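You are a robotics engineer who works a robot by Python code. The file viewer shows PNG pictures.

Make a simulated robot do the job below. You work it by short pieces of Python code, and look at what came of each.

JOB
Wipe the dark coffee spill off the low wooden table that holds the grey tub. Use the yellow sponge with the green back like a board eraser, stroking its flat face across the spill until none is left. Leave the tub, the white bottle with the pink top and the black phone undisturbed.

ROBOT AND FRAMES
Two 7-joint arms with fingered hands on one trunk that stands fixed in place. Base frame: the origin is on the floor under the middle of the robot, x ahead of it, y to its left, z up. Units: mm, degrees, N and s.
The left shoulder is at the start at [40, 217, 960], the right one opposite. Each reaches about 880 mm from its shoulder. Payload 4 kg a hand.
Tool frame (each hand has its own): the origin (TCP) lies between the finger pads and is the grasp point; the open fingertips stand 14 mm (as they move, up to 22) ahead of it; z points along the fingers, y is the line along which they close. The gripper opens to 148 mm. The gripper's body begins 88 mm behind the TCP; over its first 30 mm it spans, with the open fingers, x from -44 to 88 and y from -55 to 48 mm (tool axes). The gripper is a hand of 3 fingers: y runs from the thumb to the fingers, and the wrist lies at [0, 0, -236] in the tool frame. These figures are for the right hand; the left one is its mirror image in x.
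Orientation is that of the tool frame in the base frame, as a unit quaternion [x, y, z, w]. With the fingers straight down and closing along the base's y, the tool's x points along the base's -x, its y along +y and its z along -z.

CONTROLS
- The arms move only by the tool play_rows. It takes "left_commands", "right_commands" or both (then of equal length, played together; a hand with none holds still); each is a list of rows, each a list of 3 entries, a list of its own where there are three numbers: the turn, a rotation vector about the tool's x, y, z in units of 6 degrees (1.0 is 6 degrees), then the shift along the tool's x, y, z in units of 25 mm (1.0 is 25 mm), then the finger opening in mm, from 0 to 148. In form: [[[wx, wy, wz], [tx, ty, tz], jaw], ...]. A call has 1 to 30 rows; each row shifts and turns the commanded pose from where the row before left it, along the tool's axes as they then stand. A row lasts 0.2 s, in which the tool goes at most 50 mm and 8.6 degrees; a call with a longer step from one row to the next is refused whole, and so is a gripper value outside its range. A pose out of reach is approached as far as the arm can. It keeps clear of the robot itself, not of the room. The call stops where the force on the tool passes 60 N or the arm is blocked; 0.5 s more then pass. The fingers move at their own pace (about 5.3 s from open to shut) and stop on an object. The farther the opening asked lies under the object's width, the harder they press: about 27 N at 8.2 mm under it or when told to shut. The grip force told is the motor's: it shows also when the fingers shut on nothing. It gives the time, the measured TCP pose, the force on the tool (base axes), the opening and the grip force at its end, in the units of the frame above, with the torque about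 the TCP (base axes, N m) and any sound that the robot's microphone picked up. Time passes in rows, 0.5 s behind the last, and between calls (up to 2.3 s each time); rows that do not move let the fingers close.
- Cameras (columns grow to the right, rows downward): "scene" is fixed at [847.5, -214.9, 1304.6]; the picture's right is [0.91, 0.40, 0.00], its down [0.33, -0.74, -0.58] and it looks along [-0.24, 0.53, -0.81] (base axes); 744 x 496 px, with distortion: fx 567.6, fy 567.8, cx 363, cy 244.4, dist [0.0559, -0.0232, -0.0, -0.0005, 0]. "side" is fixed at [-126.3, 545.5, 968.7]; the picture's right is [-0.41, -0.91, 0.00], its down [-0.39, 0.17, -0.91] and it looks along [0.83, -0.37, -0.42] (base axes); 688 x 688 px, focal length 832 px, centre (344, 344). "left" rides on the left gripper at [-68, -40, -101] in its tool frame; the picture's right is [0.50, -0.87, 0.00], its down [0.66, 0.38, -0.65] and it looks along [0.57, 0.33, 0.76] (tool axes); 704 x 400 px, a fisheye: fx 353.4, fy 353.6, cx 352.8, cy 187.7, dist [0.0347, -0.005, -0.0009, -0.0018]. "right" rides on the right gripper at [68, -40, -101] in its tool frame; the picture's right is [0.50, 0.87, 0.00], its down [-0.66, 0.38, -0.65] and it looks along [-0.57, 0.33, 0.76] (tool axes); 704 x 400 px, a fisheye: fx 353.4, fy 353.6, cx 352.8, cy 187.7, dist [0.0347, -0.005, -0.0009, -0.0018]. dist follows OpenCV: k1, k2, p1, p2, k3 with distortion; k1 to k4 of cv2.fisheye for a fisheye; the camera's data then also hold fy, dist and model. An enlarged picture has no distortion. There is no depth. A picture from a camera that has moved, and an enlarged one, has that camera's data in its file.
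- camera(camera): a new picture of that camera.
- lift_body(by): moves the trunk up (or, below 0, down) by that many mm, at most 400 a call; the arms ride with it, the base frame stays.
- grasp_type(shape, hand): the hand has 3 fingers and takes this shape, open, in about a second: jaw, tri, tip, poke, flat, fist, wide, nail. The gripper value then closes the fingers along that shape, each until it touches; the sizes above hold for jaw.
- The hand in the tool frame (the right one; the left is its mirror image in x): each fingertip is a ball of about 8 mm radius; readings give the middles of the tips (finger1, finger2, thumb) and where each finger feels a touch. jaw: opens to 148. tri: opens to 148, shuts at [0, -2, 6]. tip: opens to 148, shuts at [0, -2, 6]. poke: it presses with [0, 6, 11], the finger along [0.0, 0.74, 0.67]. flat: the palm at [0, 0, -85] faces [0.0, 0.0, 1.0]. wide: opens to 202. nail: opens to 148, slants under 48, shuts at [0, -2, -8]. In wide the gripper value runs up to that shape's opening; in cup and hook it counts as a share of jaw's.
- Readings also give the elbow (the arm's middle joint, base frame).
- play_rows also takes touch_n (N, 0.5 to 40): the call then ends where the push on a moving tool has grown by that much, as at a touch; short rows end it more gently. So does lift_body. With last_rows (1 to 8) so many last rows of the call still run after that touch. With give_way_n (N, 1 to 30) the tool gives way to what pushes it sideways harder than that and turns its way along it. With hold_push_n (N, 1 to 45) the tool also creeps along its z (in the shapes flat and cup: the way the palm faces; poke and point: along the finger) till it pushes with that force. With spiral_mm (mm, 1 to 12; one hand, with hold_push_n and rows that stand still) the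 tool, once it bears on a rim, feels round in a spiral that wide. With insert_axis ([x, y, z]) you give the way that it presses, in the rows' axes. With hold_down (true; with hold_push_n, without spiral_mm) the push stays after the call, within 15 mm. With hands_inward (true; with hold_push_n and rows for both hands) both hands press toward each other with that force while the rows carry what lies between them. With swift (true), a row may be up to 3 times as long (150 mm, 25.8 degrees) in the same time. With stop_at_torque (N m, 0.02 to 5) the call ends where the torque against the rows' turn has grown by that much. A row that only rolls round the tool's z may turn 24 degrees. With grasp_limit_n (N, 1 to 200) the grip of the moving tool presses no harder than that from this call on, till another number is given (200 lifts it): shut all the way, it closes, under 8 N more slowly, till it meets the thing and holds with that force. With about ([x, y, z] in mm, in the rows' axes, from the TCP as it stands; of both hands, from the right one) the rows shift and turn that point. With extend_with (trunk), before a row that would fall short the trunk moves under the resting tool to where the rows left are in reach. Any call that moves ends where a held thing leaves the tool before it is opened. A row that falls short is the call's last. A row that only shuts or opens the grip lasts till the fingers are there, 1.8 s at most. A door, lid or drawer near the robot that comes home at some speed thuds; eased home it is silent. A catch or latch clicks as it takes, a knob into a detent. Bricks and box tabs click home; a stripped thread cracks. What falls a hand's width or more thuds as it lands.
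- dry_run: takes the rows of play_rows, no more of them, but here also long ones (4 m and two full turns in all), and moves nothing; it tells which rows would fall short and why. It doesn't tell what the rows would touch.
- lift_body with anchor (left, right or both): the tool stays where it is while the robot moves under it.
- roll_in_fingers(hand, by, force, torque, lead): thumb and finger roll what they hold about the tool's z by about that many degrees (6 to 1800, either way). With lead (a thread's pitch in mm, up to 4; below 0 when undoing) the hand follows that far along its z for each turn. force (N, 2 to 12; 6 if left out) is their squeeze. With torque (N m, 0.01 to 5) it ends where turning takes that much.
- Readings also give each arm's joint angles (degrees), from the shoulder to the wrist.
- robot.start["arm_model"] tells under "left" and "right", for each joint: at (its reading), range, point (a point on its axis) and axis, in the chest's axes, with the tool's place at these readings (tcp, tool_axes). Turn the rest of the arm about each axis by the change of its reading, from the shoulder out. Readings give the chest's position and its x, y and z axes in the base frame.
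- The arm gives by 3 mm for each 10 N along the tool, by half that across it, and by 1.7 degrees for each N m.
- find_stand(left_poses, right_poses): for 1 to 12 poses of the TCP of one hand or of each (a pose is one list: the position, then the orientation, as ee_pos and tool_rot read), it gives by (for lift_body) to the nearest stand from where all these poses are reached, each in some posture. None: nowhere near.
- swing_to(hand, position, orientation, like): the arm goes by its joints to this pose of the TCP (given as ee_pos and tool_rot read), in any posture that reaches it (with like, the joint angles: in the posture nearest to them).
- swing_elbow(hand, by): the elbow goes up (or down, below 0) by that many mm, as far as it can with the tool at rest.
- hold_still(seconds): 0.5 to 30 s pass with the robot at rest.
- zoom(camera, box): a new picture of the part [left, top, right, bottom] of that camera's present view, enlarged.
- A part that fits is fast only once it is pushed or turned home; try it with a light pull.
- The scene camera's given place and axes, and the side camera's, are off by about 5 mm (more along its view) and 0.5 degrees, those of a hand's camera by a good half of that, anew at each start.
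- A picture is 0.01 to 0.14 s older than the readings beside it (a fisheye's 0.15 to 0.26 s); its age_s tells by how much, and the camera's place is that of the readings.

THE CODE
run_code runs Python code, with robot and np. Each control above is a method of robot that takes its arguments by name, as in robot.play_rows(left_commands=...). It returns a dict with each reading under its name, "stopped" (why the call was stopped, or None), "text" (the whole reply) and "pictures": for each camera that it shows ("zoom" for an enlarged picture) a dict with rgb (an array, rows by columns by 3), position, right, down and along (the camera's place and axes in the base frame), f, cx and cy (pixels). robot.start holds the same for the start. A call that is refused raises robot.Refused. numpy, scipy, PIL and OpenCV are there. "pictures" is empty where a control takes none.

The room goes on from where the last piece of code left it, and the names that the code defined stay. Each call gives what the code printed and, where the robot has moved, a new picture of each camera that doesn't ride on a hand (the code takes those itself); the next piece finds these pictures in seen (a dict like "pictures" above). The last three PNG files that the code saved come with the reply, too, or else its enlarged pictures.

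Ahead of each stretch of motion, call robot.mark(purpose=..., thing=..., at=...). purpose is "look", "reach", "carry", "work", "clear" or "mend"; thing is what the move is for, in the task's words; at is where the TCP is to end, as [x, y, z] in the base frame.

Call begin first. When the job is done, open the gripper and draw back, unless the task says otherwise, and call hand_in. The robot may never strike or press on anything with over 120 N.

Request:
begin()

```text
The code runs in /workdir/runs/start0.
time_s: 0.0
left_ee_pos: [319.3, 490.7, 682.3]
left_tool_rot: [0.0, 1.0, 0.0, -0.002]
left_wrist_force: [-0.5, -0.4, 0.1]
left_torque: [0.0, 0.0, 0.02]
left_width: 148.0
left_grasp_force: 0.0
left_shape: jaw
left_fingertips: [[-71.2, 40.7, 6.3], [71.1, 41.7, 6.4], [0.9, -81.7, 6.6]]
left_joint angles: [-4.1, 102.7, -15.9, 118.0, -110.1, 78.4, -85.9]
left_elbow: [71.7, 575.1, 1030.0]
right_ee_pos: [519.8, 33.5, 724.6]
right_tool_rot: [0.001, 1.0, -0.001, 0.0]
right_wrist_force: [0.2, 0.6, 0.2]
right_torque: [0.01, 0.0, 0.0]
right_width: 147.7
right_grasp_force: 0.0
right_shape: jaw
right_fingertips: [[71.4, 41.2, 5.3], [-70.5, 41.0, 5.7], [-0.2, -82.0, 6.4]]
right_joint angles: [95.9, 5.5, -98.9, 78.7, -113.4, 99.8, 131.7]
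right_elbow: [404.1, -221.4, 992.6]
trunk travel left (down, up): [-130.0, 376.0]
chest position: [3.4, 2.0, 959.6]
chest axes: [[1.0, -0.0002, -0.0038], [0.0002, 1.0, -0.0022], [0.0038, 0.0022, 1.0]]
at 0 s; pictures: scene, side
```

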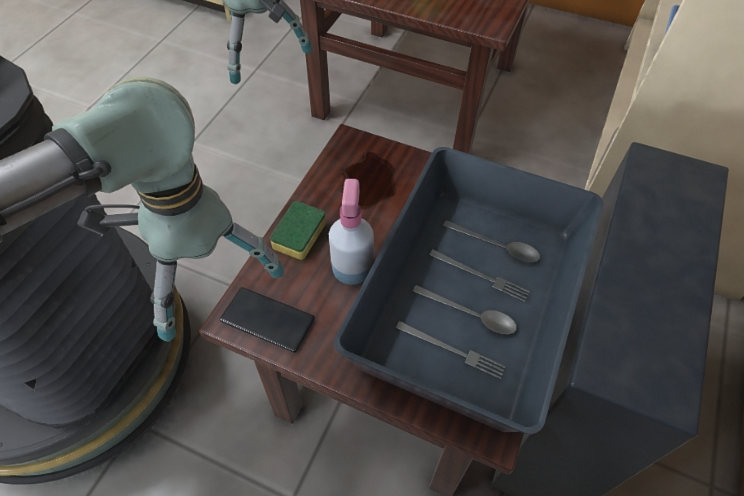

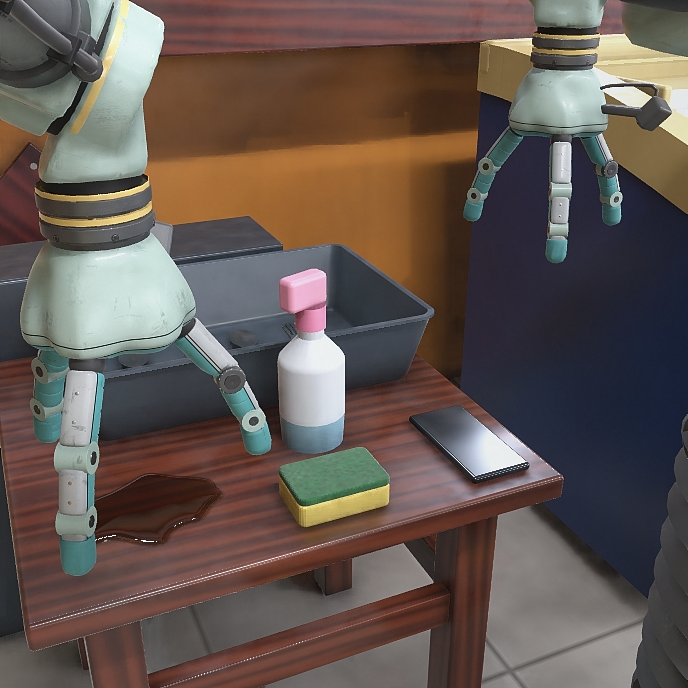

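```python
import cv2, json
from PIL import Image
print(robot.start.keys())
for k,p in robot.start['pictures'].items():
    print(k,{a:b for a,b in p.items() if a!='rgb'})
print(robot.start['arm_model'])
def save(p,name): Image.fromarray(np.asarray(p['rgb']).astype(np.uint8)).save(name)
z1=robot.zoom(camera='scene',box=[250,130,430,300])['pictures']['zoom']
z2=robot.zoom(camera='side',box=[250,400,420,570])['pictures']['zoom']
z3=robot.zoom(camera='side',box=[60,420,260,620])['pictures']['zoom']
for i,z in enumerate([z1,z2,z3]):
    print({a:b for a,b in z.items() if a!='rgb'}, z['rgb'].shape); save(z,f'z{i+1}.png')
```

```text
dict_keys(['stopped', 'text', 'time_s', 'left_ee_pos', 'left_tool_rot', 'left_wrist_force', 'left_torque', 'left_width', 'left_grasp_force', 'left_shape', 'left_fingertips', 'left_joint angles', 'left_elbow', 'right_ee_pos', 'right_tool_rot', 'right_wrist_force', 'right_torque', 'right_width', 'right_grasp_force', 'right_shape', 'right_fingertips', 'right_joint angles', 'right_elbow', 'trunk travel left (down, up)', 'chest position', 'chest axes', 'pictures', 'arm_model'])
scene {'position': array([ 847.5, -214.9, 1304.6]), 'right': array([0.9145, 0.4046, 0.    ]), 'down': array([ 0.3291, -0.7439, -0.5817]), 'along': array([-0.2353,  0.5319, -0.8134]), 'f': 567.6, 'cx': 363.0, 'cy': 244.4, 'fy': 567.8, 'dist': array([ 0.0559, -0.0232, -0.    , -0.0005,  0.    ]), 'model': 'radial', 'age_s': 0.095}
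right {'position': array([452.6,  -4.6, 827.1]), 'right': array([-4.974e-01,  8.675e-01,  2.000e-04]), 'down': array([0.6571, 0.3766, 0.653 ]), 'along': array([ 0.5664,  0.3249, -0.7573]), 'f': 353.4, 'cx': 352.8, 'cy': 187.7, 'fy': 353.6, 'dist': array([ 0.0347, -0.005 , -0.0009, -0.0018]), 'model': 'fisheye', 'age_s': 0.168}
left {'position': array([388.7, 451.9, 783.3]), 'right': array([-4.996e-01, -8.663e-01,  2.000e-04]), 'down': array([-0.6551,  0.3779,  0.6543]), 'along': array([-0.5668,  0.3268, -0.7563]), 'f': 353.4, 'cx': 352.8, 'cy': 187.7, 'fy': 353.6, 'dist': array([ 0.0347, -0.005 , -0.0009, -0.0018]), 'model': 'fisheye', 'age_s': 0.205}
side {'position': array([-126.3,  545.5,  968.7]), 'right': array([-0.4052, -0.9142,  0.    ]), 'down': array([-0.3872,  0.1716, -0.9059]), 'along': array([ 0.8282, -0.367 , -0.4236]), 'f': 831.6, 'cx': 344.0, 'cy': 344.0, 'age_s': 0.108}
{'left': {'at': [-4.1, 102.69, -15.88, 117.99, -110.08, 78.44, -85.94], 'range': [[-66.0, 170.0], [-23.0, 147.0], [-147.0, 147.0], [2.0, 144.0], [-164.0, 164.0], [-164.0, 164.0], [-172.0, 172.0]], 'point': [[36.3, 144.3, 1.3], [36.3, 214.4, 1.4], [38.0, 321.2, 25.7], [70.1, 572.4, 72.3], [157.0, 563.2, 38.3], [312.7, 486.9, -36.6], [313.1, 487.1, -91.6]], 'axis': [[0.0, -1.0, -0.0022], [0.9977, 0.0002, -0.0678], [-0.0149, -0.9751, -0.2213], [-0.3367, 0.2133, -0.9171], [-0.8244, 0.4039, 0.3965], [0.0578, 0.8621, 0.5035], [-0.0064, -0.0034, 1.0]], 'slides': [False, False, False, False, False, False, False], 'tcp': [314.3, 487.7, -272.3], 'tool_axes': [[-1.0, -0.0003, -0.0064], [-0.0003, 1.0, 0.0034], [0.0064, 0.0034, -1.0]]}, 'right': {'at': [95.93, 5.45, -98.86, 78.72, -113.39, 99.78, 131.69], 'range': [[-66.0, 170.0], [-23.0, 147.0], [-147.0, 147.0], [2.0, 144.0], [-164.0, 164.0], [-164.0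, 164.0], [-172.0, 172.0]], 'point': [[36.3, -148.6, 0.6], [36.3, -218.7, 0.5], [144.8, -229.2, 12.1], [401.1, -223.9, 35.1], [456.4, -148.4, 28.6], [513.4, 30.3, 6.4], [513.7, 30.5, -48.6]], 'axis': [[0.0, -1.0, -0.0022], [0.107, 0.0022, -0.9943], [0.9898, -0.0953, 0.1063], [-0.0912, 0.1511, 0.9843], [0.3014, 0.9463, -0.1174], [-0.5723, 0.6486, -0.5018], [0.0069, 0.0035, -1.0]], 'slides': [False, False, False, False, False, False, False], 'tcp': [515.0, 31.2, -229.2], 'tool_axes': [[-1.0, 0.0003, -0.0069], [0.0003, 1.0, 0.0035], [0.0069, 0.0035, -1.0]]}}
{'position': array([ 847.5, -214.9, 1304.6]), 'right': array([0.9145, 0.4046, 0.    ]), 'down': array([ 0.3291, -0.7439, -0.5817]), 'along': array([-0.2353,  0.5319, -0.8134]), 'f': 1673.8, 'cx': 439.3, 'cy': 336.4, 'age_s': 0.095} (500, 744, 3)
{'position': array([-126.3,  545.5,  968.7]), 'right': array([-0.4052, -0.9142,  0.    ]), 'down': array([-0.3872,  0.1716, -0.9059]), 'along': array([ 0.8282, -0.367 , -0.4236]), 'f': 3365.7, 'cx': 380.4, 'cy': -226.6, 'age_s': 0.108} (688, 688, 3)
{'position': array([-126.3,  545.5,  968.7]), 'right': array([-0.4052, -0.9142,  0.    ]), 'down': array([-0.3872,  0.1716, -0.9059]), 'along': array([ 0.8282, -0.367 , -0.4236]), 'f': 2860.9, 'cx': 977.0, 'cy': -261.4, 'age_s': 0.108} (688, 688, 3)
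at 0 s; pictures: z1.png, z2.png, z3.png
```

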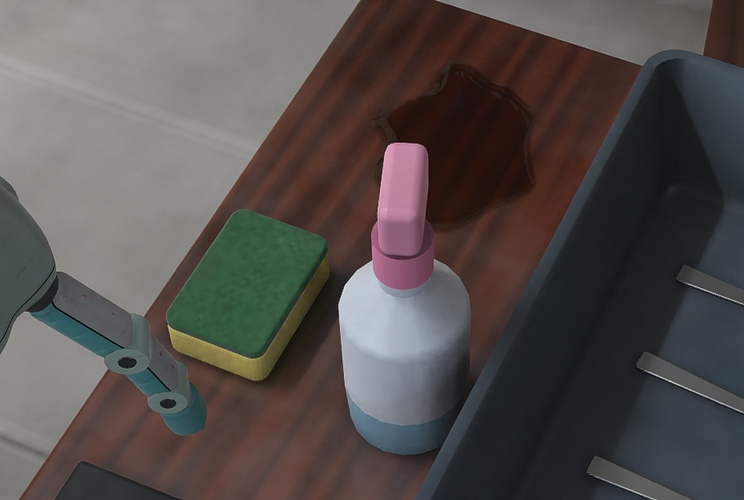

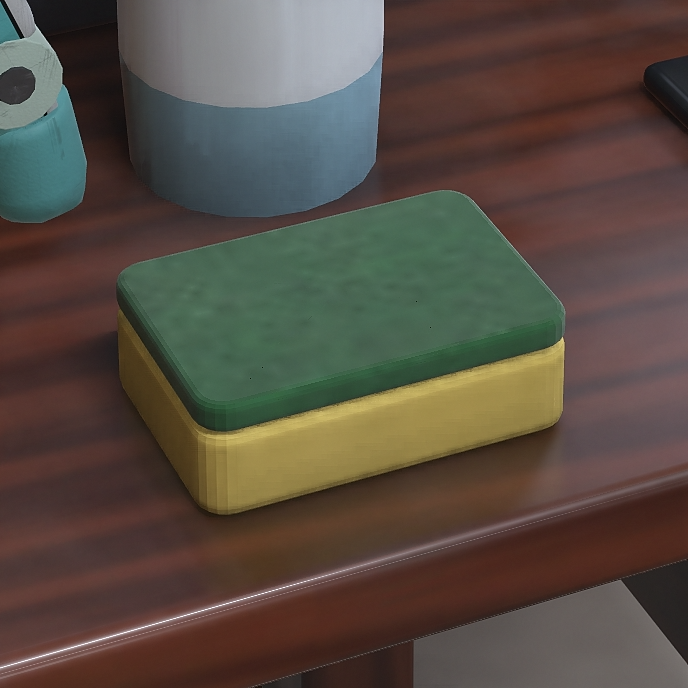

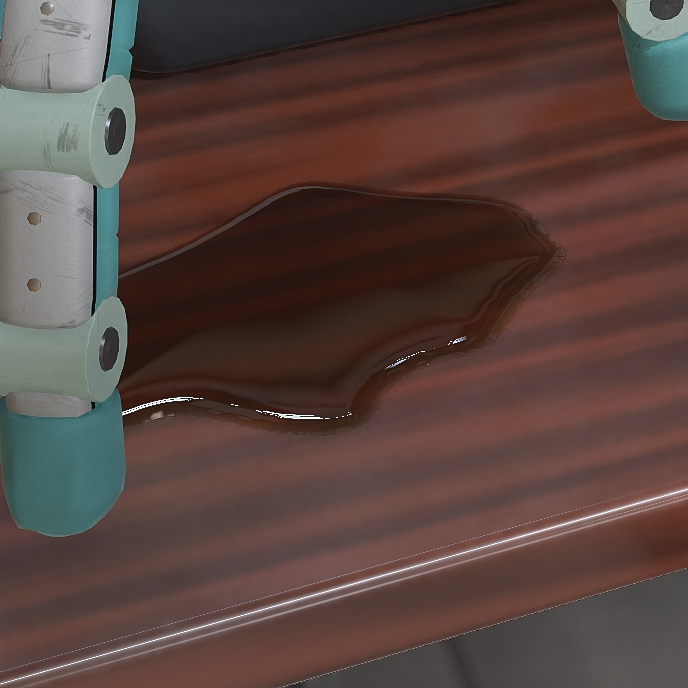

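```python
def ray(p,uv):
    u,v=uv
    f=p['f']; fy=p.get('fy',f)
    K=np.array([[f,0,p['cx']],[0,fy,p['cy']],[0,0,1.]])
    pt=np.array([[[u,v]]],float)
    m=p.get('model')
    if m=='fisheye': x,y=cv2.fisheye.undistortPoints(pt,K,np.array(p['dist'],float))[0,0]
    elif m=='radial': x,y=cv2.undistortPoints(pt,K,np.array(p['dist'],float))[0,0]
    else: x,y=(u-p['cx'])/f,(v-p['cy'])/fy
    d=np.array(p['right'])*x+np.array(p['down'])*y+np.array(p['along'])
    return np.array(p['position'],float),d/np.linalg.norm(d)
def proj(p,P):
    P=np.atleast_2d(np.array(P,float))-np.array(p['position'])
    c=np.stack([P@np.array(p['right']),P@np.array(p['down']),P@np.array(p['along'])],1)
    f=p['f']; fy=p.get('fy',f)
    K=np.array([[f,0,p['cx']],[0,fy,p['cy']],[0,0,1.]])
    m=p.get('model')
    if m=='fisheye': return cv2.fisheye.projectPoints(c[None],np.zeros(3),np.zeros(3),K,np.array(p['dist'],float))[0].reshape(-1,2)
    if m=='radial': return cv2.projectPoints(c,np.zeros(3),np.zeros(3),K,np.array(p['dist'],float))[0].reshape(-1,2)
    return np.stack([c[:,0]/c[:,2]*f+p['cx'],c[:,1]/c[:,2]*fy+p['cy']],1)
def tri(*obs):
    A=np.zeros((3,3));b=np.zeros(3);rs=[ray(p,uv) for p,uv in obs]
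    for o,d in rs:
        M=np.eye(3)-np.outer(d,d);A+=M;b+=M@o
    X=np.linalg.solve(A,b)
    return X.round(1),[round(float(np.linalg.norm(np.cross(X-o,d))),1) for o,d in rs]
def onz(p,uv,z):
    o,d=ray(p,uv);return (o+d*(z-o[2])/d[2]).round(1)
S0=robot.start['pictures']['scene'];D0=robot.start['pictures']['side']
print('table corners')
print(tri((S0,(199,331)),(D0,(563,477))))
print(tri((S0,(343,124)),(D0,(28,629))))
print('sponge top corners')
print(tri((z1,(238,207)),(z2,(208,412))))
print(tri((z1,(331,237)),(z2,(112,270))))
print(tri((z1,(260,357)),(z2,(455,186))))
print(tri((z1,(163,319)),(z2,(571,315))))
print('phone')
print(tri((S0,(240,288)),(D0,(474,478))),tri((S0,(315,316)),(D0,(409,417))),tri((S0,(297,351)),(D0,(459,406))),tri((S0,(220,319)),(D0,(529,463))))
print('bottle top',tri((S0,(351,192)),(D0,(303,276))))
save(robot.start['pictures']['left'],'l.png');save(robot.start['pictures']['right'],'r.png')
```

```text
table corners
(array([437.2,  56.5, 485.5]), [5.1, 5.1])
(array([444.9, 578. , 482.7]), [8.5, 8.5])
sponge top corners
(array([465.8, 332.1, 518.4]), [6.2, 6.2])
(array([528.4, 332.8, 519.2]), [6.6, 6.6])
(array([529.4, 239.9, 517.7]), [5.2, 5.2])
(array([465.5, 240.2, 518.7]), [5.7, 5.7])
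phone
(array([460.6, 147.5, 495.1]), [4.0, 4.0]) (array([597.1, 149.7, 494.4]), [5.2, 5.2]) (array([598.1,  84.2, 493.1]), [6.0, 6.0]) (array([460.6,  83.5, 495.9]), [5.7, 5.7])
bottle top (array([611.3, 268.1, 678.4]), [4.4, 4.4])
at 0 s; pictures: l.png, r.png
```

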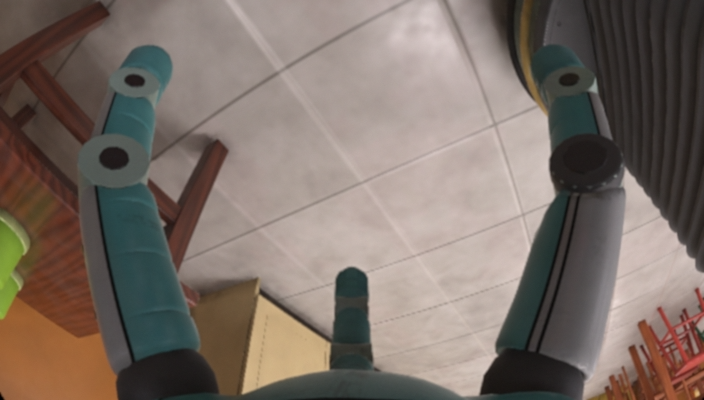

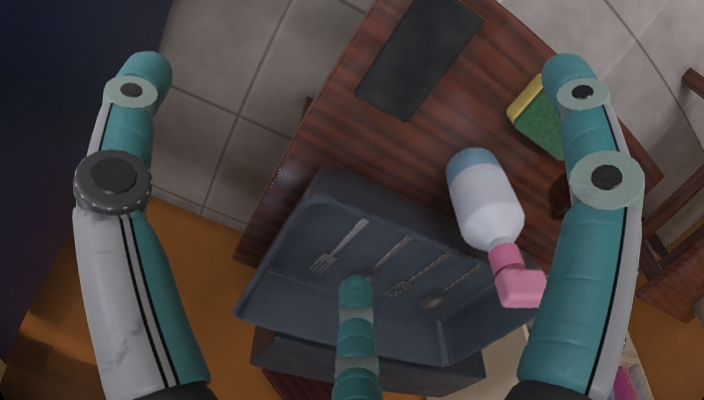

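```python
from scipy.spatial.transform import Rotation as Rot
st=robot.start
def tips(r,h):
    R=Rot.from_quat(r[h+'_tool_rot']);return np.array(r[h+'_ee_pos'])+R.apply(np.array(r[h+'_fingertips']))
TL=tips(st,'left');TR=tips(st,'right');print(TL,TR)
def axispts(r,h):
    R=Rot.from_quat(r[h+'_tool_rot']);return np.array(r[h+'_ee_pos'])+R.apply(np.array([[0,0,-z] for z in (88,136,160,181,236)]))
def overlay(p,P,name,rad=None,col=(255,0,0)):
    im=np.ascontiguousarray(p['rgb']).astype(np.uint8).copy()
    P=np.atleast_2d(P)
    for X,uv in zip(P,proj(p,P)):
        d=(X-p['position'])@p['along']
        if d<=0 or np.abs(uv).max()>5000: continue
        c=tuple(int(round(a)) for a in uv)
        cv2.circle(im,c,2,col,-1)
        if rad: cv2.circle(im,c,int(rad*p['f']/d),col,1)
    Image.fromarray(im).save(name)
za=robot.zoom(camera='side',box=[10,320,290,600])['pictures']['zoom']
zb=robot.zoom(camera='side',box=[430,20,680,270])['pictures']['zoom']
zc=robot.zoom(camera='scene',box=[70,180,325,350])['pictures']['zoom']
AP=np.vstack([TL,TR,axispts(st,'left'),axispts(st,'right')])
overlay(za,AP,'a.png',8);overlay(zb,AP,'b.png',8);overlay(zc,AP,'c.png',8)
```

```text
[[390.4742305  531.4        675.71525154]
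 [248.1749689  532.4        676.18445006]
 [318.37360731 409.         675.70365279]] [[448.48253203  74.83203494 719.21746797]
 [590.38184744  74.34743631 718.81815256]
 [519.83598713 -48.51287197 718.36401287]]
at 0 s; pictures: a.png, b.png, c.png
```

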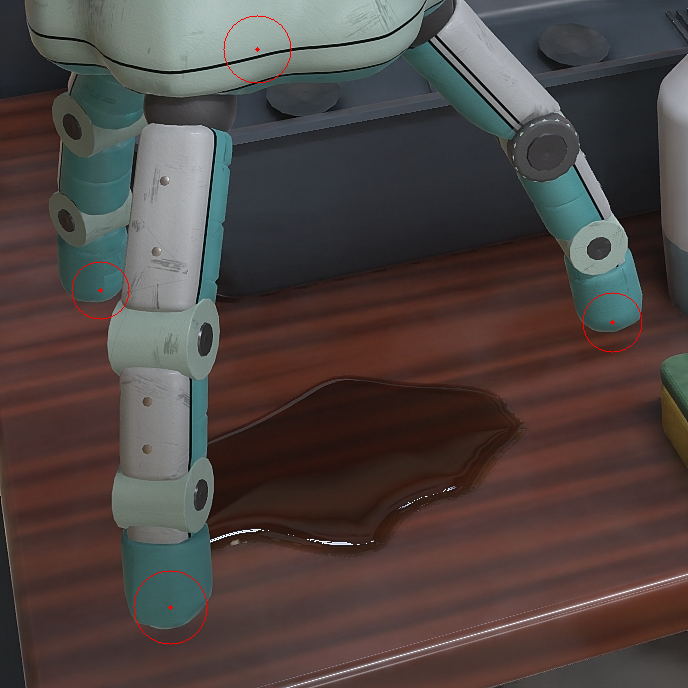

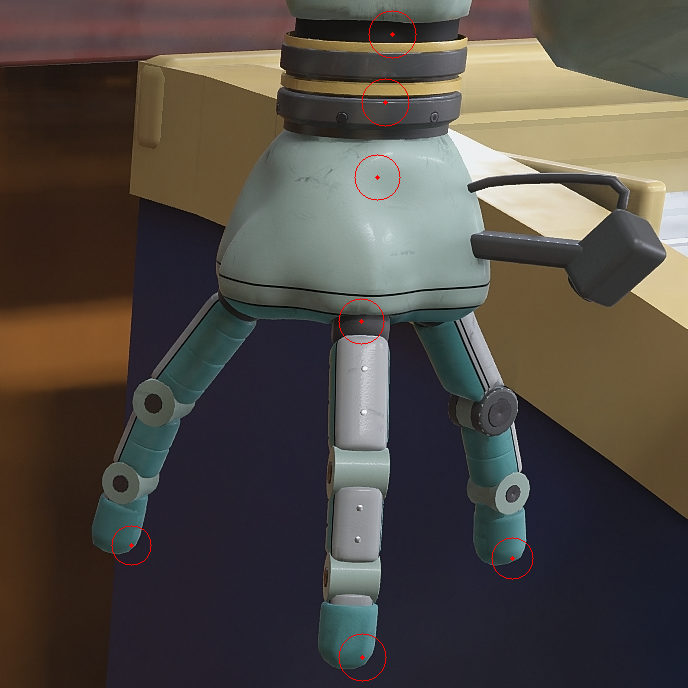

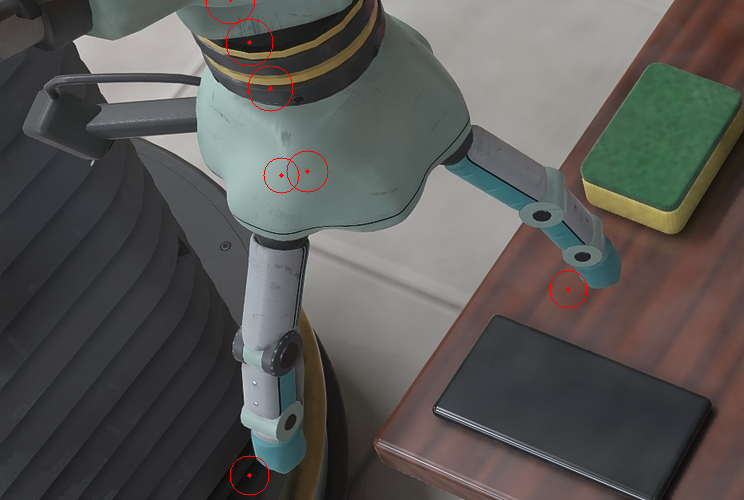

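```python
zd=robot.zoom(camera='scene',box=[205,10,445,170])['pictures']['zoom']
ze=robot.zoom(camera='side',box=[390,360,590,560])['pictures']['zoom']
zf=robot.zoom(camera='right',box=[340,0,600,200])['pictures']['zoom']
overlay(zd,AP,'a.png',8);save(ze,'b.png');save(zf,'c.png')
print({a:b for a,b in zf.items() if a!='rgb'})
```

```text
{'position': array([452.6,  -4.6, 827.1]), 'right': array([-4.974e-01,  8.675e-01,  2.000e-04]), 'down': array([0.6571, 0.3766, 0.653 ]), 'along': array([ 0.5664,  0.3249, -0.7573]), 'f': 730.8, 'cx': 28.9, 'cy': 593.0, 'age_s': 0.168}
at 0 s; pictures: a.png, b.png, c.png
```

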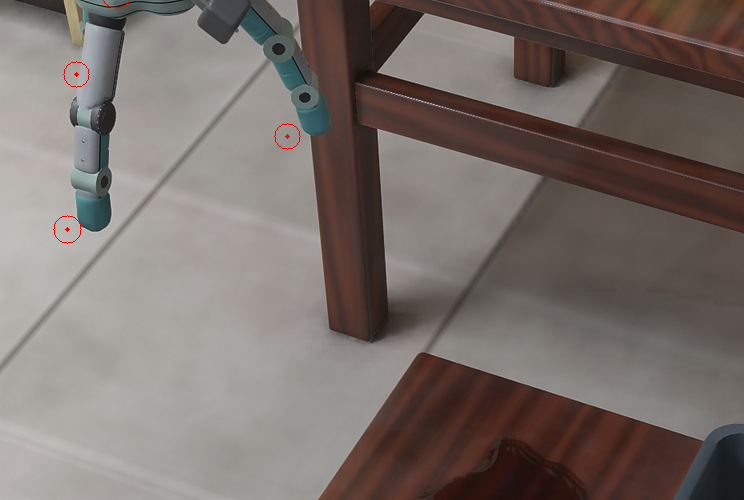

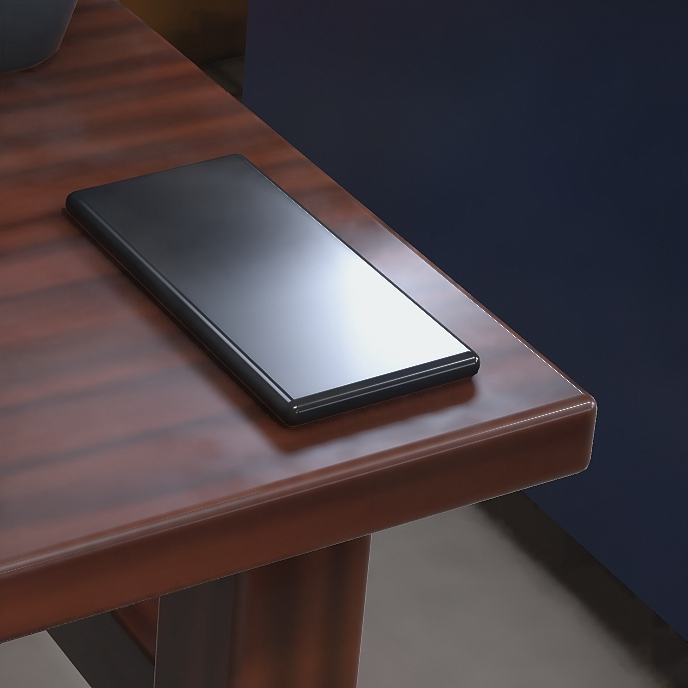

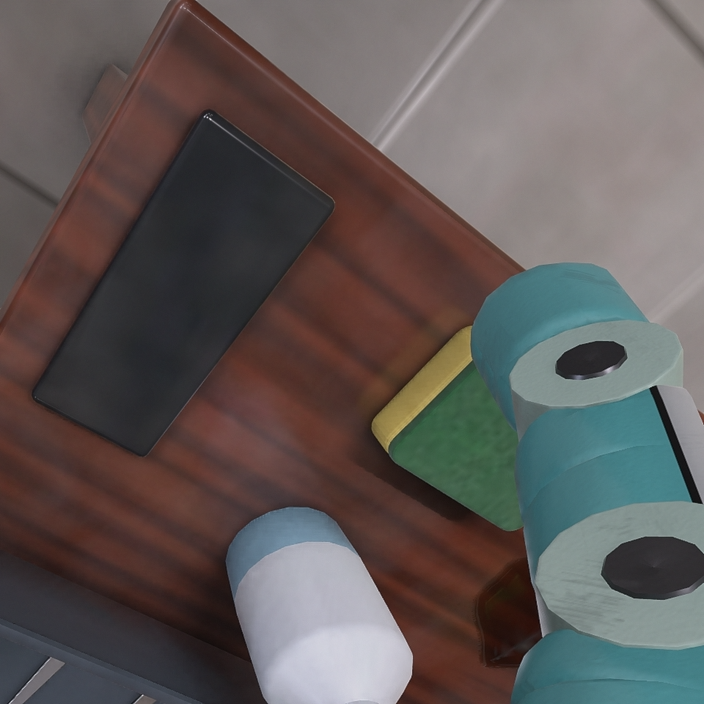

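```python
from scipy.optimize import least_squares
def corr(p,c):
    q=dict(p);R=Rot.from_rotvec(np.radians(c[3:6]))
    q['position']=np.array(p['position'])+c[:3]
    for k in('right','down','along'):q[k]=R.apply(np.array(p[k]))
    return q
known=[('D',za,(93,273),TL[0]),('D',za,(166,592),TL[1]),('D',za,(609,302),TL[2]),
('D',zb,(115,533),TR[1]),('D',zb,(346,644),TR[0]),('D',zb,(500,544),TR[2]),
('S',zc,(601,270),TR[1]),('S',zc,(281,453),TR[2]),('S',zd,(94,217),TL[2]),('S',zd,(316,122),TL[0])]
free={'tc1':[('S',zc,(378,439)),('D',ze,(592,400)),('R',zf,(184,6))],
'tc2':[('S',zd,(420,352)),('D',D0,(29,626))],
'p1':[('S',zc,(435,408)),('D',ze,(476,355)),('R',zf,(208,115))],
'p2':[('S',zc,(497,315)),('D',ze,(294,403)),('R',zf,(333,205))],
'p3':[('S',zc,(711,400)),('D',ze,(69,194)),('R',zf,(145,456))],
'p4':[('S',S0,(297,350)),('D',ze,(241,155)),('R',zf,(35,398))],
's1':[('S',z1,(238,206)),('D',z2,(206,412))],
's2':[('S',z1,(331,237)),('D',z2,(112,268))],
's3':[('S',z1,(259,355)),('D',z2,(455,186)),('R',zf,(386,452))],
's4':[('S',z1,(162,319)),('D',z2,(571,313))]}
names=list(free);X0=np.array([tri(*[(p,uv) for _,p,uv in free[n]])[0] for n in names])
def res(x):
    C={'S':x[:6],'D':x[6:12],'R':x[12:18]};X=x[18:].reshape(-1,3);r=[]
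    for k,s in(('S',1),('D',1),('R',.6)):
        r+=list(C[k][:3]/(4*s))+list(C[k][3:]/(.4*s))
    def e(k,p,uv,P,sig):
        q=corr(p,C[k]);d=(P-q['position'])@q['along']
        return list((proj(q,P)[0]-uv)*d/p['f']/sig)
    for k,p,uv,P in known:r+=e(k,p,uv,P,1.2)
    for n,P in zip(names,X):
        for k,p,uv in free[n]:r+=e(k,p,uv,P,1.0)
    r+=[(X[0,2]-X[1,2])/1.]+list((X[2:6,2]-X[2:6,2].mean())/.7)+list((X[6:,2]-X[6:,2].mean())/.7)
    return np.array(r)
sol=least_squares(res,np.r_[np.zeros(18),X0.ravel()])
x=sol.x;CS,CD,CR=x[:6],x[6:12],x[12:18]
np.set_printoptions(suppress=True,precision=2,linewidth=150)
print(CS,CD,CR,np.sqrt(np.mean(sol.fun**2)));print(sol.fun[18:38])
for n,P in zip(names,x[18:].reshape(-1,3)):print(n,P)
def topview(p,z,xr=(400,760),yr=(180,620),s=2,grid=True,gain=1.0):
    xs=np.arange(xr[0],xr[1],1/s);ys=np.arange(yr[1],yr[0],-1/s)
    XX,YY=np.meshgrid(xs,ys);P=np.stack([XX.ravel(),YY.ravel(),np.full(XX.size,z)],1)
    uv=proj(p,P).reshape(*XX.shape,2).astype(np.float32)
    im=cv2.remap(np.ascontiguousarray(p['rgb']).astype(np.uint8),uv[...,0],uv[...,1],cv2.INTER_LINEAR)
    im=np.clip(im.astype(float)*gain,0,255).astype(np.uint8)
    if grid:
        for gx in range(int(np.ceil(xr[0]/50))*50,xr[1],50):
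            u=int((gx-xr[0])*s);cv2.putText(im,str(gx),(u+2,12),0,.4,(255,255,0),1)
            for gy in range(int(np.ceil(yr[0]/50))*50,yr[1],50):
                v=int((yr[1]-gy)*s);cv2.drawMarker(im,(u,v),(255,255,0),cv2.MARKER_CROSS,6,1)
                cv2.putText(im,str(gy),(2,v-2),0,.4,(255,255,0),1)
    return im
ZT=x[18:].reshape(-1,3)[:2,2].mean()+1
zs0=robot.zoom(camera='scene',box=[230,100,500,290])['pictures']['zoom']
Image.fromarray(topview(corr(zs0,CS),ZT,gain=1.5)).save('a.png');Image.fromarray(topview(corr(D0,CD),ZT,gain=1.3)).save('b.png')
```

```text
[-3.37 -6.48 -1.72 -0.37  0.33  0.31] [-3.67  1.17 -1.69  0.02  0.11 -0.24] [-2.3  -1.45  0.05 -0.07  0.16 -0.1 ] 0.5620202865012439
[ 0.1   0.32 -0.33 -0.96 -1.18  0.73  1.42  0.12  0.74 -0.19 -0.44  0.41 -0.87  0.36  0.6   0.56  0.38 -0.6  -0.8  -0.06]
tc1 [430.96  49.84 481.92]
tc2 [431.46 569.31 482.37]
p1 [453.46  76.18 490.64]
p2 [453.06 140.86 490.89]
p3 [588.46 142.27 490.57]
p4 [589.51  76.97 490.3 ]
s1 [456.46 326.44 514.18]
s2 [519.5  326.61 514.42]
s3 [519.84 233.65 513.86]
s4 [456.83 233.32 514.29]
at 0 s; pictures: a.png, b.png
```

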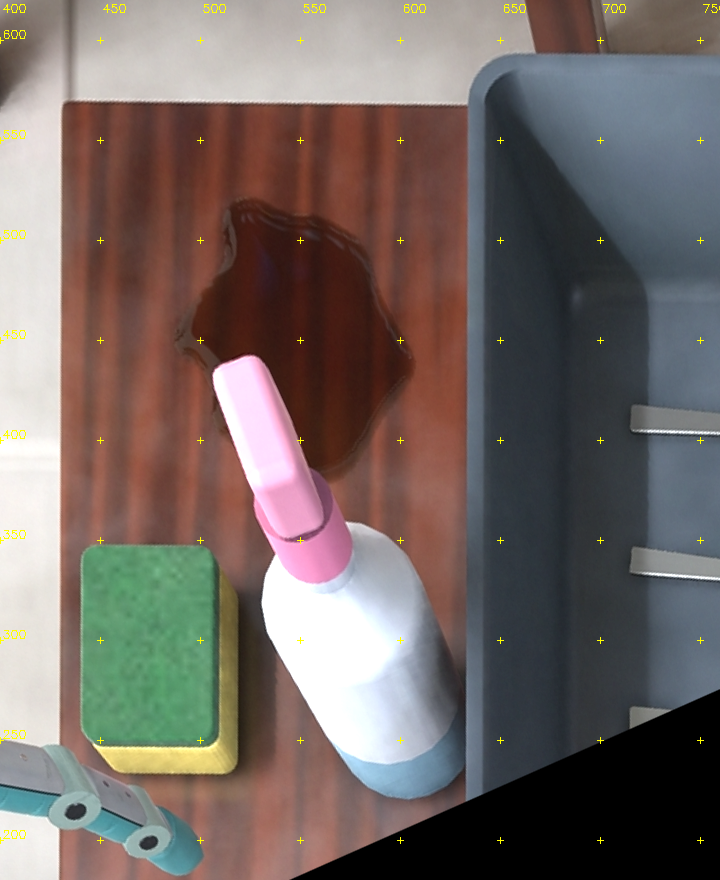

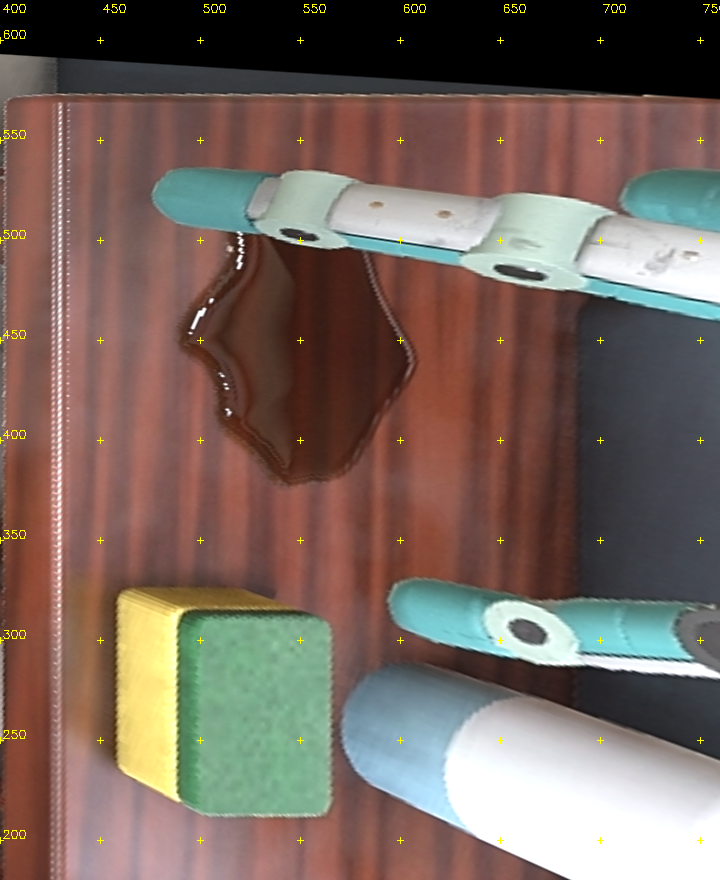

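```python
S=corr(S0,CS);D=corr(D0,CD);Z1=corr(z1,CS);R0=corr(st['pictures']['right'],CR)
print('tub corner',tri((S,(338,349)),(D,(432,311))))
for z in (570,580,590,600):
    print(z,onz(S,(383,245),z),onz(S,(432,155),z),onz(D,(380,326),z),onz(D,(150,368),z))
print('head front top',tri((Z1,(407,145)),(D,(288,279))),'back top',tri((Z1,(401,212)),(D,(319,270))))
def yawq(th): return (Rot.from_euler('z',th,degrees=True)*Rot.from_quat([0,1,0,0]))
def rows_from(path,start):
    # path: list of (pos,Rot,jaw)
    p,R=np.array(start[0],float),start[1];rows=[]
    for P,Q,j in path:
        P=np.array(P,float)
        rows.append([(np.degrees((R.inv()*Q).as_rotvec())/6).tolist(),(R.inv().apply(P-p)/25).tolist(),float(j)])
        p,R=P,Q
    return rows
cur=(np.array(st['left_ee_pos']),Rot.from_quat(st['left_tool_rot']))
for th in (120,180,-60):
    path=[((400,380,660),yawq(th/2),148),((488,275,600),yawq(th),110),((488,275,503),yawq(th),110),((510,520,503),yawq(th),110),((590,520,503),yawq(th),110),((590,370,503),yawq(th),110)]
    r=robot.dry_run(left_commands=rows_from(path,cur));print(th,r['text'])
```

```text
tub corner (array([669.4,  71.1, 576.6]), [0.8, 0.8])
570 [655.3 262.5 570. ] [658.3 477.9 570. ] [669. 142. 570.] [670.2 412.6 570. ]
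580 [657.9 255.9 580. ] [660.8 468.4 580. ] [648.9 152.2 580. ] [650. 416. 580.]
590 [660.5 249.3 590. ] [663.4 458.8 590. ] [628.8 162.4 590. ] [629.9 419.4 590. ]
600 [663.  242.7 600. ] [665.9 449.3 600. ] [608.6 172.6 600. ] [609.7 422.8 600. ]
head front top (array([594.7, 282.5, 676.3]), [0.2, 0.2]) back top (array([609.7, 243.1, 674.9]), [0.2, 0.2])
120 left hand would fall short: row 2, 3, 4, 5, 6 (row 2: joint 1, 2 at its end (1 is at the shoulder); short by 21.0 mm and 8.0 degrees; another posture of the arm reaches the last pose; with extend_with the robot looks for a place from which the rows are in reach)
left fingertips at the last pose, as now bent (base frame): [[519.0, 411.0, 498.0], [590.0, 288.0, 499.0], [661.0, 411.0, 499.0]]
180 left hand would fall short: row 2, 3, 4, 5, 6 (row 2: joint 1, 2 at its end (1 is at the shoulder); short by 20.0 mm and 11.0 degrees; another posture of the arm reaches the last pose; with extend_with the robot looks for a place from which the rows are in reach)
left fingertips at the last pose, as now bent (base frame): [[519.0, 329.0, 498.0], [661.0, 329.0, 499.0], [589.0, 452.0, 499.0]]
-60 left hand would fall short: row 2, 3, 4, 5, 6 (row 2: joint 1, 2 at its end (1 is at the shoulder); short by 21.0 mm and 4.0 degrees; another posture of the arm reaches the last pose; with extend_with the robot looks for a place from which the rows are in reach)
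left fingertips at the last pose, as now bent (base frame): [[661.0, 329.0, 499.0], [590.0, 452.0, 499.0], [519.0, 329.0, 498.0]]
at 0 s; pictures: scene, side
```

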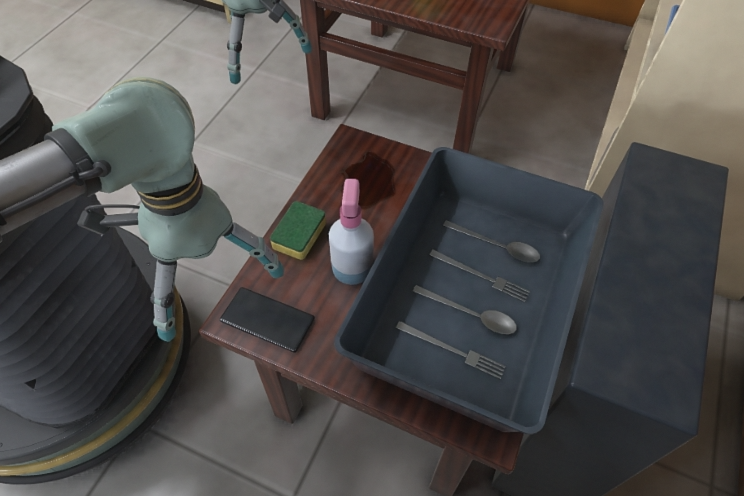

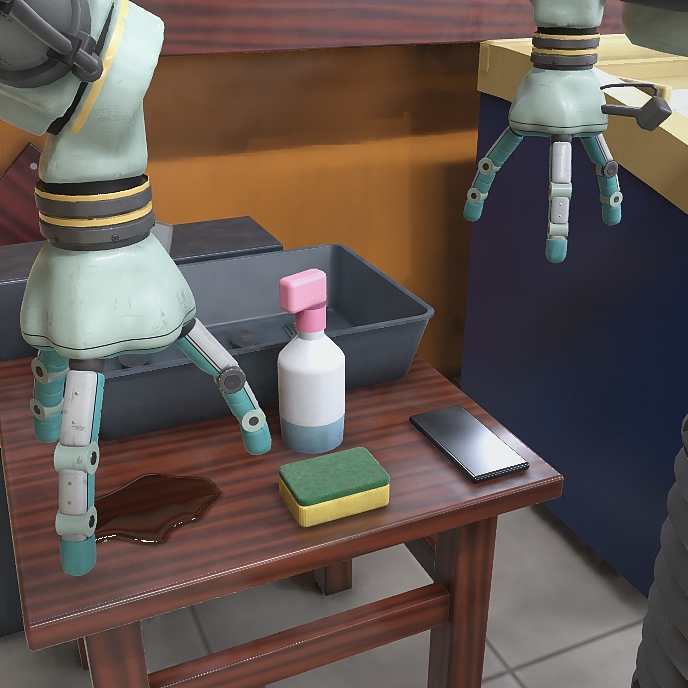

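```python
AM=st['arm_model'];CP=np.array(st['chest position']);CA=np.array(st['chest axes']).T
def fk(q,h='left',dz=0,cp=None,ca=None):
    cp=CP if cp is None else cp; ca=CA if ca is None else ca
    m=AM[h];R=np.eye(3);t=np.zeros(3);pts=[]
    for i in range(7):
        a=np.array(m['axis'][i]);a=a/np.linalg.norm(a);p=np.array(m['point'][i])
        pts.append(R@p+t)
        Ri=Rot.from_rotvec(a*np.radians(q[i]-m['at'][i])).as_matrix()
        t=R@(p-Ri@p)+t;R=R@Ri
    P=R@np.array(m['tcp'])+t;Q=R@np.array(m['tool_axes']).T
    o=cp+[0,0,dz]
    return ca@P+o,Rot.from_matrix(ca@Q),np.array(pts)@ca.T+o
q0=np.array(AM['left']['at']);print(fk(q0)[0],fk(q0)[2])
RG=np.array(AM['left']['range'])
def ik(P,Q,qs,dz=0,w=0.002):
    def f(q):
        p,R,_=fk(q,dz=dz);return np.r_[p-P,np.degrees((Q.inv()*R).as_rotvec())*4,(q-qs)*w]
    s=least_squares(f,np.clip(qs,RG[:,0]+.01,RG[:,1]-.01),bounds=(RG[:,0],RG[:,1]),max_nfev=60)
    return s.x,np.linalg.norm(s.fun[:6])
rng=np.random.default_rng(0)
for P in [(488,275,503),(590,500,503)]:
    print(P);out=[]
    for i in range(30):
        q,e=ik(np.array(P),yawq(120),rng.uniform(RG[:,0],RG[:,1]))
        if e<1: out.append(np.r_[q,fk(q)[2][3]])
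    for o in sorted(out,key=lambda o:o[-1]):print(o.round(0))
poses=[list(p)+yawq(120).as_quat().tolist() for p in [(488,275,600),(488,275,503),(510,520,503),(590,520,503),(590,370,503)]]
print(robot.find_stand(left_poses=poses))
```

```text
[316.76 489.04 685.03] [[  39.73  146.3   960.44]
 [  39.75  216.4   960.39]
 [  41.56  323.25  984.45]
 [  73.89  574.55 1030.37]
 [ 160.66  565.25  996.06]
 [ 316.06  488.76  920.74]
 [ 316.25  488.84  865.74]]
(488, 275, 503)
[ 27.  -2.  14.  89. 106. 154. -50. 232. 210. 648.]
[  26.   11.   -3.   89.   76. -152.  -83.  223.  283.  650.]
[ 27.  17. -11.  89. 142. 147. -18. 223. 316. 659.]
[  29.   24.  -21.   89.   85. -138.  -77.  227.  353.  677.]
[  31.   28.  -28.   89.   86. -132.  -76.  231.  375.  691.]
[  41.   38.  -51.   89. -164.  113.   30.  251.  423.  744.]
[  41.   38.  -52.   89. -163.  112.   31.  252.  425.  747.]
[  46.   41.  -61.   89. -155.  105.   38.  262.  436.  769.]
[  48.   42.  -64.   89. -152.  103.   39.  265.  439.  776.]
[  53.   43.  -72.   89. -146.   97.   45.  274.  445.  795.]
[ 87. -23. 131.  89. -72. -56. 157. 384.  95. 925.]
[ 87. -23. 131.  89.  78.  56. -53. 384.  95. 925.]
[ 88. -23. 131.  89. -73. -56. 157. 384.  96. 926.]
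[ 90. -20. 137.  89.  76.  50. -52. 390. 109. 941.]
[ 91. -20. 138.  89.  75.  50. -51. 390. 111. 942.]
[ 92. -19. 141.  89. -82. -47. 154. 393. 118. 950.]
[ 92. -18. 141.  89.  74.  47. -50. 393. 119. 950.]
[  93.   32. -143.   89.  -96.   45.   71.  359.  397.  954.]
(590, 500, 503)
{'stopped': None, 'text': 'by: None', 'by': None, 'pictures': {}}
at 0 s; pictures: scene, side
```

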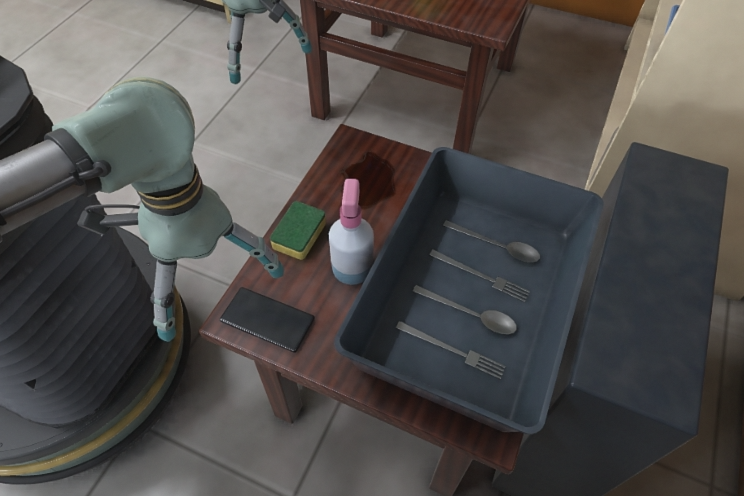

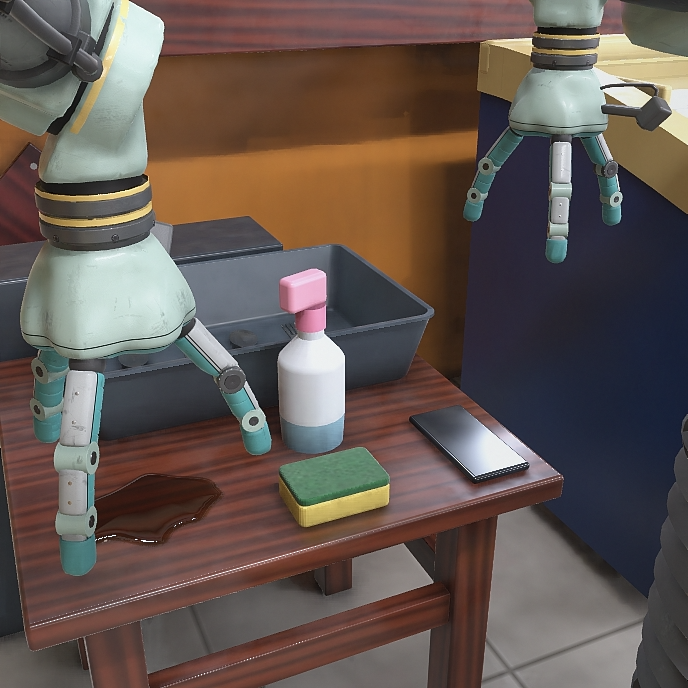

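```python
print('counter foot (side)',onz(D,(645,617),0),onz(D,(540,510),0),' (right cam)',onz(R0,(172,3),0),onz(R0,(160,45),0))
for yy in (-300,-350,-400,-450):
    out=[]
    for uv in [(480,42),(688,175),(478,92)]:
        o,d=ray(D,uv);out.append((o+d*(yy-o[1])/d[1]).round(0))
    print(yy,out)
print('other table leg',onz(S,(321,119),0))
print(fk(AM['right']['at'],'right')[2])
poses=[list(p)+yawq(120).as_quat().tolist() for p in [(488,275,600),(488,275,503),(512,515,503),(548,510,503),(584,480,503),(584,375,503)]]
print(robot.find_stand(left_poses=poses))
for dz in (-60,-90,-110):
    q=np.array([60,44,-85,89,-138,88,50.])
    for p in poses:
        q,e=ik(np.array(p[:3]),yawq(120),q,dz,w=.02);print(dz,p[:3],q.round(0),round(e,1),fk(q,dz=dz)[2][3].round(0))
```

```text
counter foot (side) [ 606.8 -314.9    0. ] [ 910.5 -332.2    0. ]  (right cam) [ 773.6 -321.3    0. ] [ 892.7 -321.1    0. ]
-300 [array([1178., -300.,  827.]), array([ 665., -300.,  706.]), array([1174., -300.,  743.])]
-350 [array([1255., -350.,  818.]), array([ 712., -350.,  691.]), array([1251., -350.,  729.])]
-400 [array([1332., -400.,  810.]), array([ 759., -400.,  675.]), array([1328., -400.,  716.])]
-450 [array([1410., -450.,  802.]), array([ 806., -450.,  660.]), array([1405., -450.,  703.])]
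other table leg [ 118.8 1028.3    0. ]
[[  39.67 -146.61  960.39]
 [  39.66 -216.71  960.44]
 [ 148.2  -227.2   971.65]
 [ 404.59 -221.9   993.67]
 [ 459.88 -146.43  986.79]
 [ 516.83   32.21  963.98]
 [ 516.92   32.29  908.98]]
{'stopped': None, 'text': 'by: None', 'by': None, 'pictures': {}}
-60 [488, 275, 600] [  78.   50.  -84.  102. -132.  107.   48.] 0.0 [294. 475. 849.]
-60 [488, 275, 503] [  67.   47.  -85.   96. -136.   96.   51.] 0.0 [290. 463. 796.]
-60 [512, 515, 503] [  66.   58.  -81.   63. -122.   89.    9.] 0.0 [244. 509. 816.]
-60 [548, 510, 503] [  69.   50.  -82.   50. -122.   90.    3.] 0.0 [280. 478. 812.]
-60 [584, 480, 503] [  71.   42.  -82.   40. -122.   90.    1.] 0.0 [317. 438. 809.]
-60 [584, 375, 503] [  70.   41.  -83.   60. -128.   93.   21.] 0.0 [319. 434. 804.]
-90 [488, 275, 600] [  82.   50.  -84.  103. -131.  110.   47.] 0.0 [295. 477. 836.]
-90 [488, 275, 503] [  70.   48.  -85.   98. -135.   99.   50.] 0.0 [291. 468. 783.]
-90 [512, 515, 503] [  70.   59.  -82.   66. -123.   92.    9.] 0.0 [240. 516. 803.]
-90 [548, 510, 503] [  72.   52.  -83.   54. -122.   93.    4.] 0.0 [276. 487. 799.]
-90 [584, 480, 503] [  74.   44.  -84.   44. -123.   94.    2.] 0.0 [312. 450. 796.]
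-90 [584, 375, 503] [  73.   43.  -83.   63. -128.   96.   21.] 0.0 [318. 442. 791.]
-110 [488, 275, 600] [  84.   50.  -84.  103. -130.  113.   46.] 0.0 [296. 478. 827.]
-110 [488, 275, 503] [  72.   49.  -85.  100. -134.  101.   50.] 0.0 [292. 471. 774.]
-110 [512, 515, 503] [  73.   60.  -83.   68. -123.   95.    9.] 0.0 [238. 519. 793.]
-110 [548, 510, 503] [  75.   53.  -84.   56. -123.   96.    4.] 0.0 [274. 492. 790.]
-110 [584, 480, 503] [  76.   45.  -84.   47. -123.   96.    2.] 0.0 [310. 456. 787.]
-110 [584, 375, 503] [  75.   43.  -84.   65. -128.   98.   21.] 0.0 [317. 446. 782.]
at 0 s; pictures: scene, side
```

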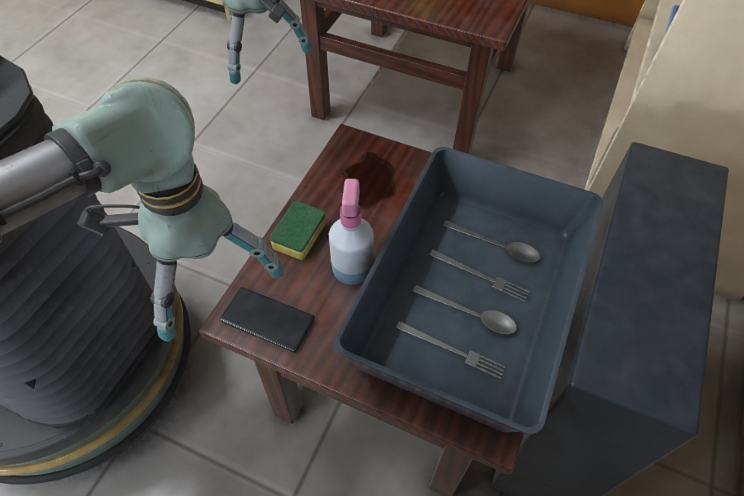

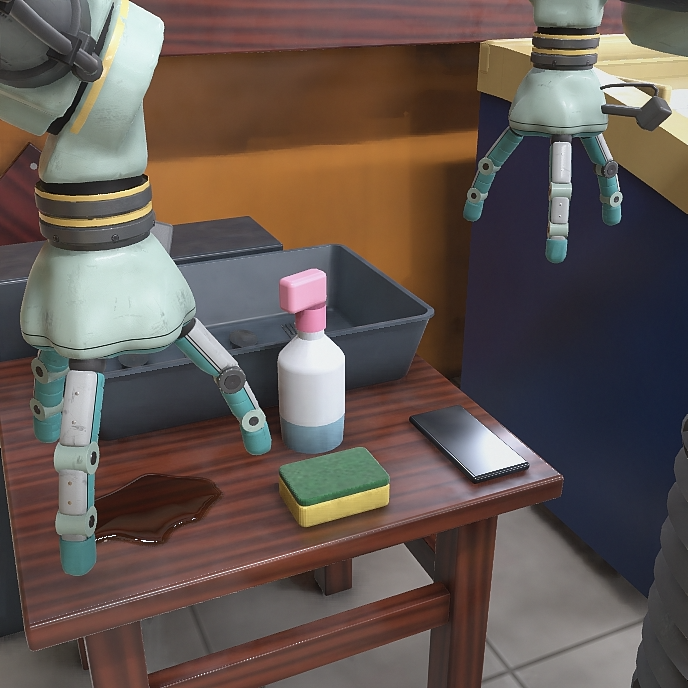

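```python
for p in poses: print(p[:3],robot.find_stand(left_poses=[p])['by'])
for tgt in [(470,285,590),(488,272,580)]:
  q1,e=ik(np.array(tgt),yawq(120),np.array([75,52,-84,103,-131,105,47.]),-90,w=.02);print(q1,e)
  for t in np.linspace(0,1,11):
    P,Q,pts=fk(q0+(q1-q0)*t,dz=-90)
    T=P+Q.apply(np.array(st['left_fingertips']))
    print(round(t,1),P.round(0),Q.apply([0,0,1]).round(2),'elbow',pts[3].round(0),'bottle gap',(np.linalg.norm(T[:,:2]-[604,255],axis=1).min()-45).round(0),'minz',T[:,2].min().round(0))
```

```text
[488, 275, 600] 0.0
[488, 275, 503] 0.0
[512, 515, 503] -100.0
[548, 510, 503] -100.0
[584, 480, 503] None
[584, 375, 503] -100.0
[  79.69   52.97  -83.79  106.64 -131.67  109.22   48.21] 0.0009084203363714841
0.0 [317. 489. 595.] [ 0.  0. -1.] elbow [ 74. 575. 940.] bottle gap 281.0 minz 588.0
0.1 [315. 485. 580.] [ 0.   -0.05 -1.  ] elbow [ 65. 580. 910.] bottle gap 262.0 minz 571.0
0.2 [319. 473. 564.] [ 0.   -0.09 -1.  ] elbow [ 65. 582. 879.] bottle gap 240.0 minz 551.0
0.3 [328. 454. 550.] [-0.   -0.14 -0.99] elbow [ 74. 581. 849.] bottle gap 215.0 minz 532.0
0.4 [343. 430. 539.] [-0.01 -0.18 -0.98] elbow [ 91. 576. 824.] bottle gap 187.0 minz 518.0
0.5 [361. 403. 533.] [-0.02 -0.2  -0.98] elbow [116. 569. 804.] bottle gap 159.0 minz 511.0
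0.6 [381. 375. 533.] [-0.03 -0.2  -0.98] elbow [146. 558. 791.] bottle gap 131.0 minz 512.0
0.7 [403. 348. 539.] [-0.04 -0.19 -0.98] elbow [180. 545. 787.] bottle gap 105.0 minz 521.0
0.8 [426. 323. 550.] [-0.04 -0.15 -0.99] elbow [215. 529. 792.] bottle gap 81.0 minz 537.0
0.9 [448. 302. 567.] [-0.03 -0.08 -1.  ] elbow [249. 510. 807.] bottle gap 62.0 minz 556.0
1.0 [470. 285. 590.] [-0. -0. -1.] elbow [280. 490. 830.] bottle gap 49.0 minz 583.0
[  79.07   49.46  -84.17  102.38 -132.09  108.17   48.  ] 0.0008222428758440886
0.0 [317. 489. 595.] [ 0.  0. -1.] elbow [ 74. 575. 940.] bottle gap 281.0 minz 588.0
0.1 [316. 486. 578.] [ 0.01 -0.05 -1.  ] elbow [ 65. 580. 908.] bottle gap 261.0 minz 569.0
0.2 [321. 473. 559.] [ 0.01 -0.1  -0.99] elbow [ 66. 582. 874.] bottle gap 238.0 minz 546.0
0.3 [332. 454. 543.] [ 0.   -0.15 -0.99] elbow [ 76. 580. 843.] bottle gap 211.0 minz 525.0
0.4 [348. 429. 530.] [-0.01 -0.19 -0.98] elbow [ 96. 574. 816.] bottle gap 182.0 minz 509.0
0.5 [368. 400. 523.] [-0.02 -0.21 -0.98] elbow [122. 565. 795.] bottle gap 152.0 minz 500.0
0.6 [391. 370. 522.] [-0.03 -0.21 -0.98] elbow [155. 553. 782.] bottle gap 121.0 minz 500.0
0.7 [415. 341. 527.] [-0.04 -0.2  -0.98] elbow [191. 537. 778.] bottle gap 92.0 minz 509.0
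0.8 [439. 314. 539.] [-0.04 -0.15 -0.99] elbow [228. 519. 784.] bottle gap 65.0 minz 525.0
0.9 [464. 290. 556.] [-0.03 -0.09 -1.  ] elbow [263. 498. 799.] bottle gap 43.0 minz 545.0
1.0 [488. 272. 580.] [ 0. -0. -1.] elbow [296. 475. 824.] bottle gap 28.0 minz 573.0
at 0 s; pictures: scene, side
```

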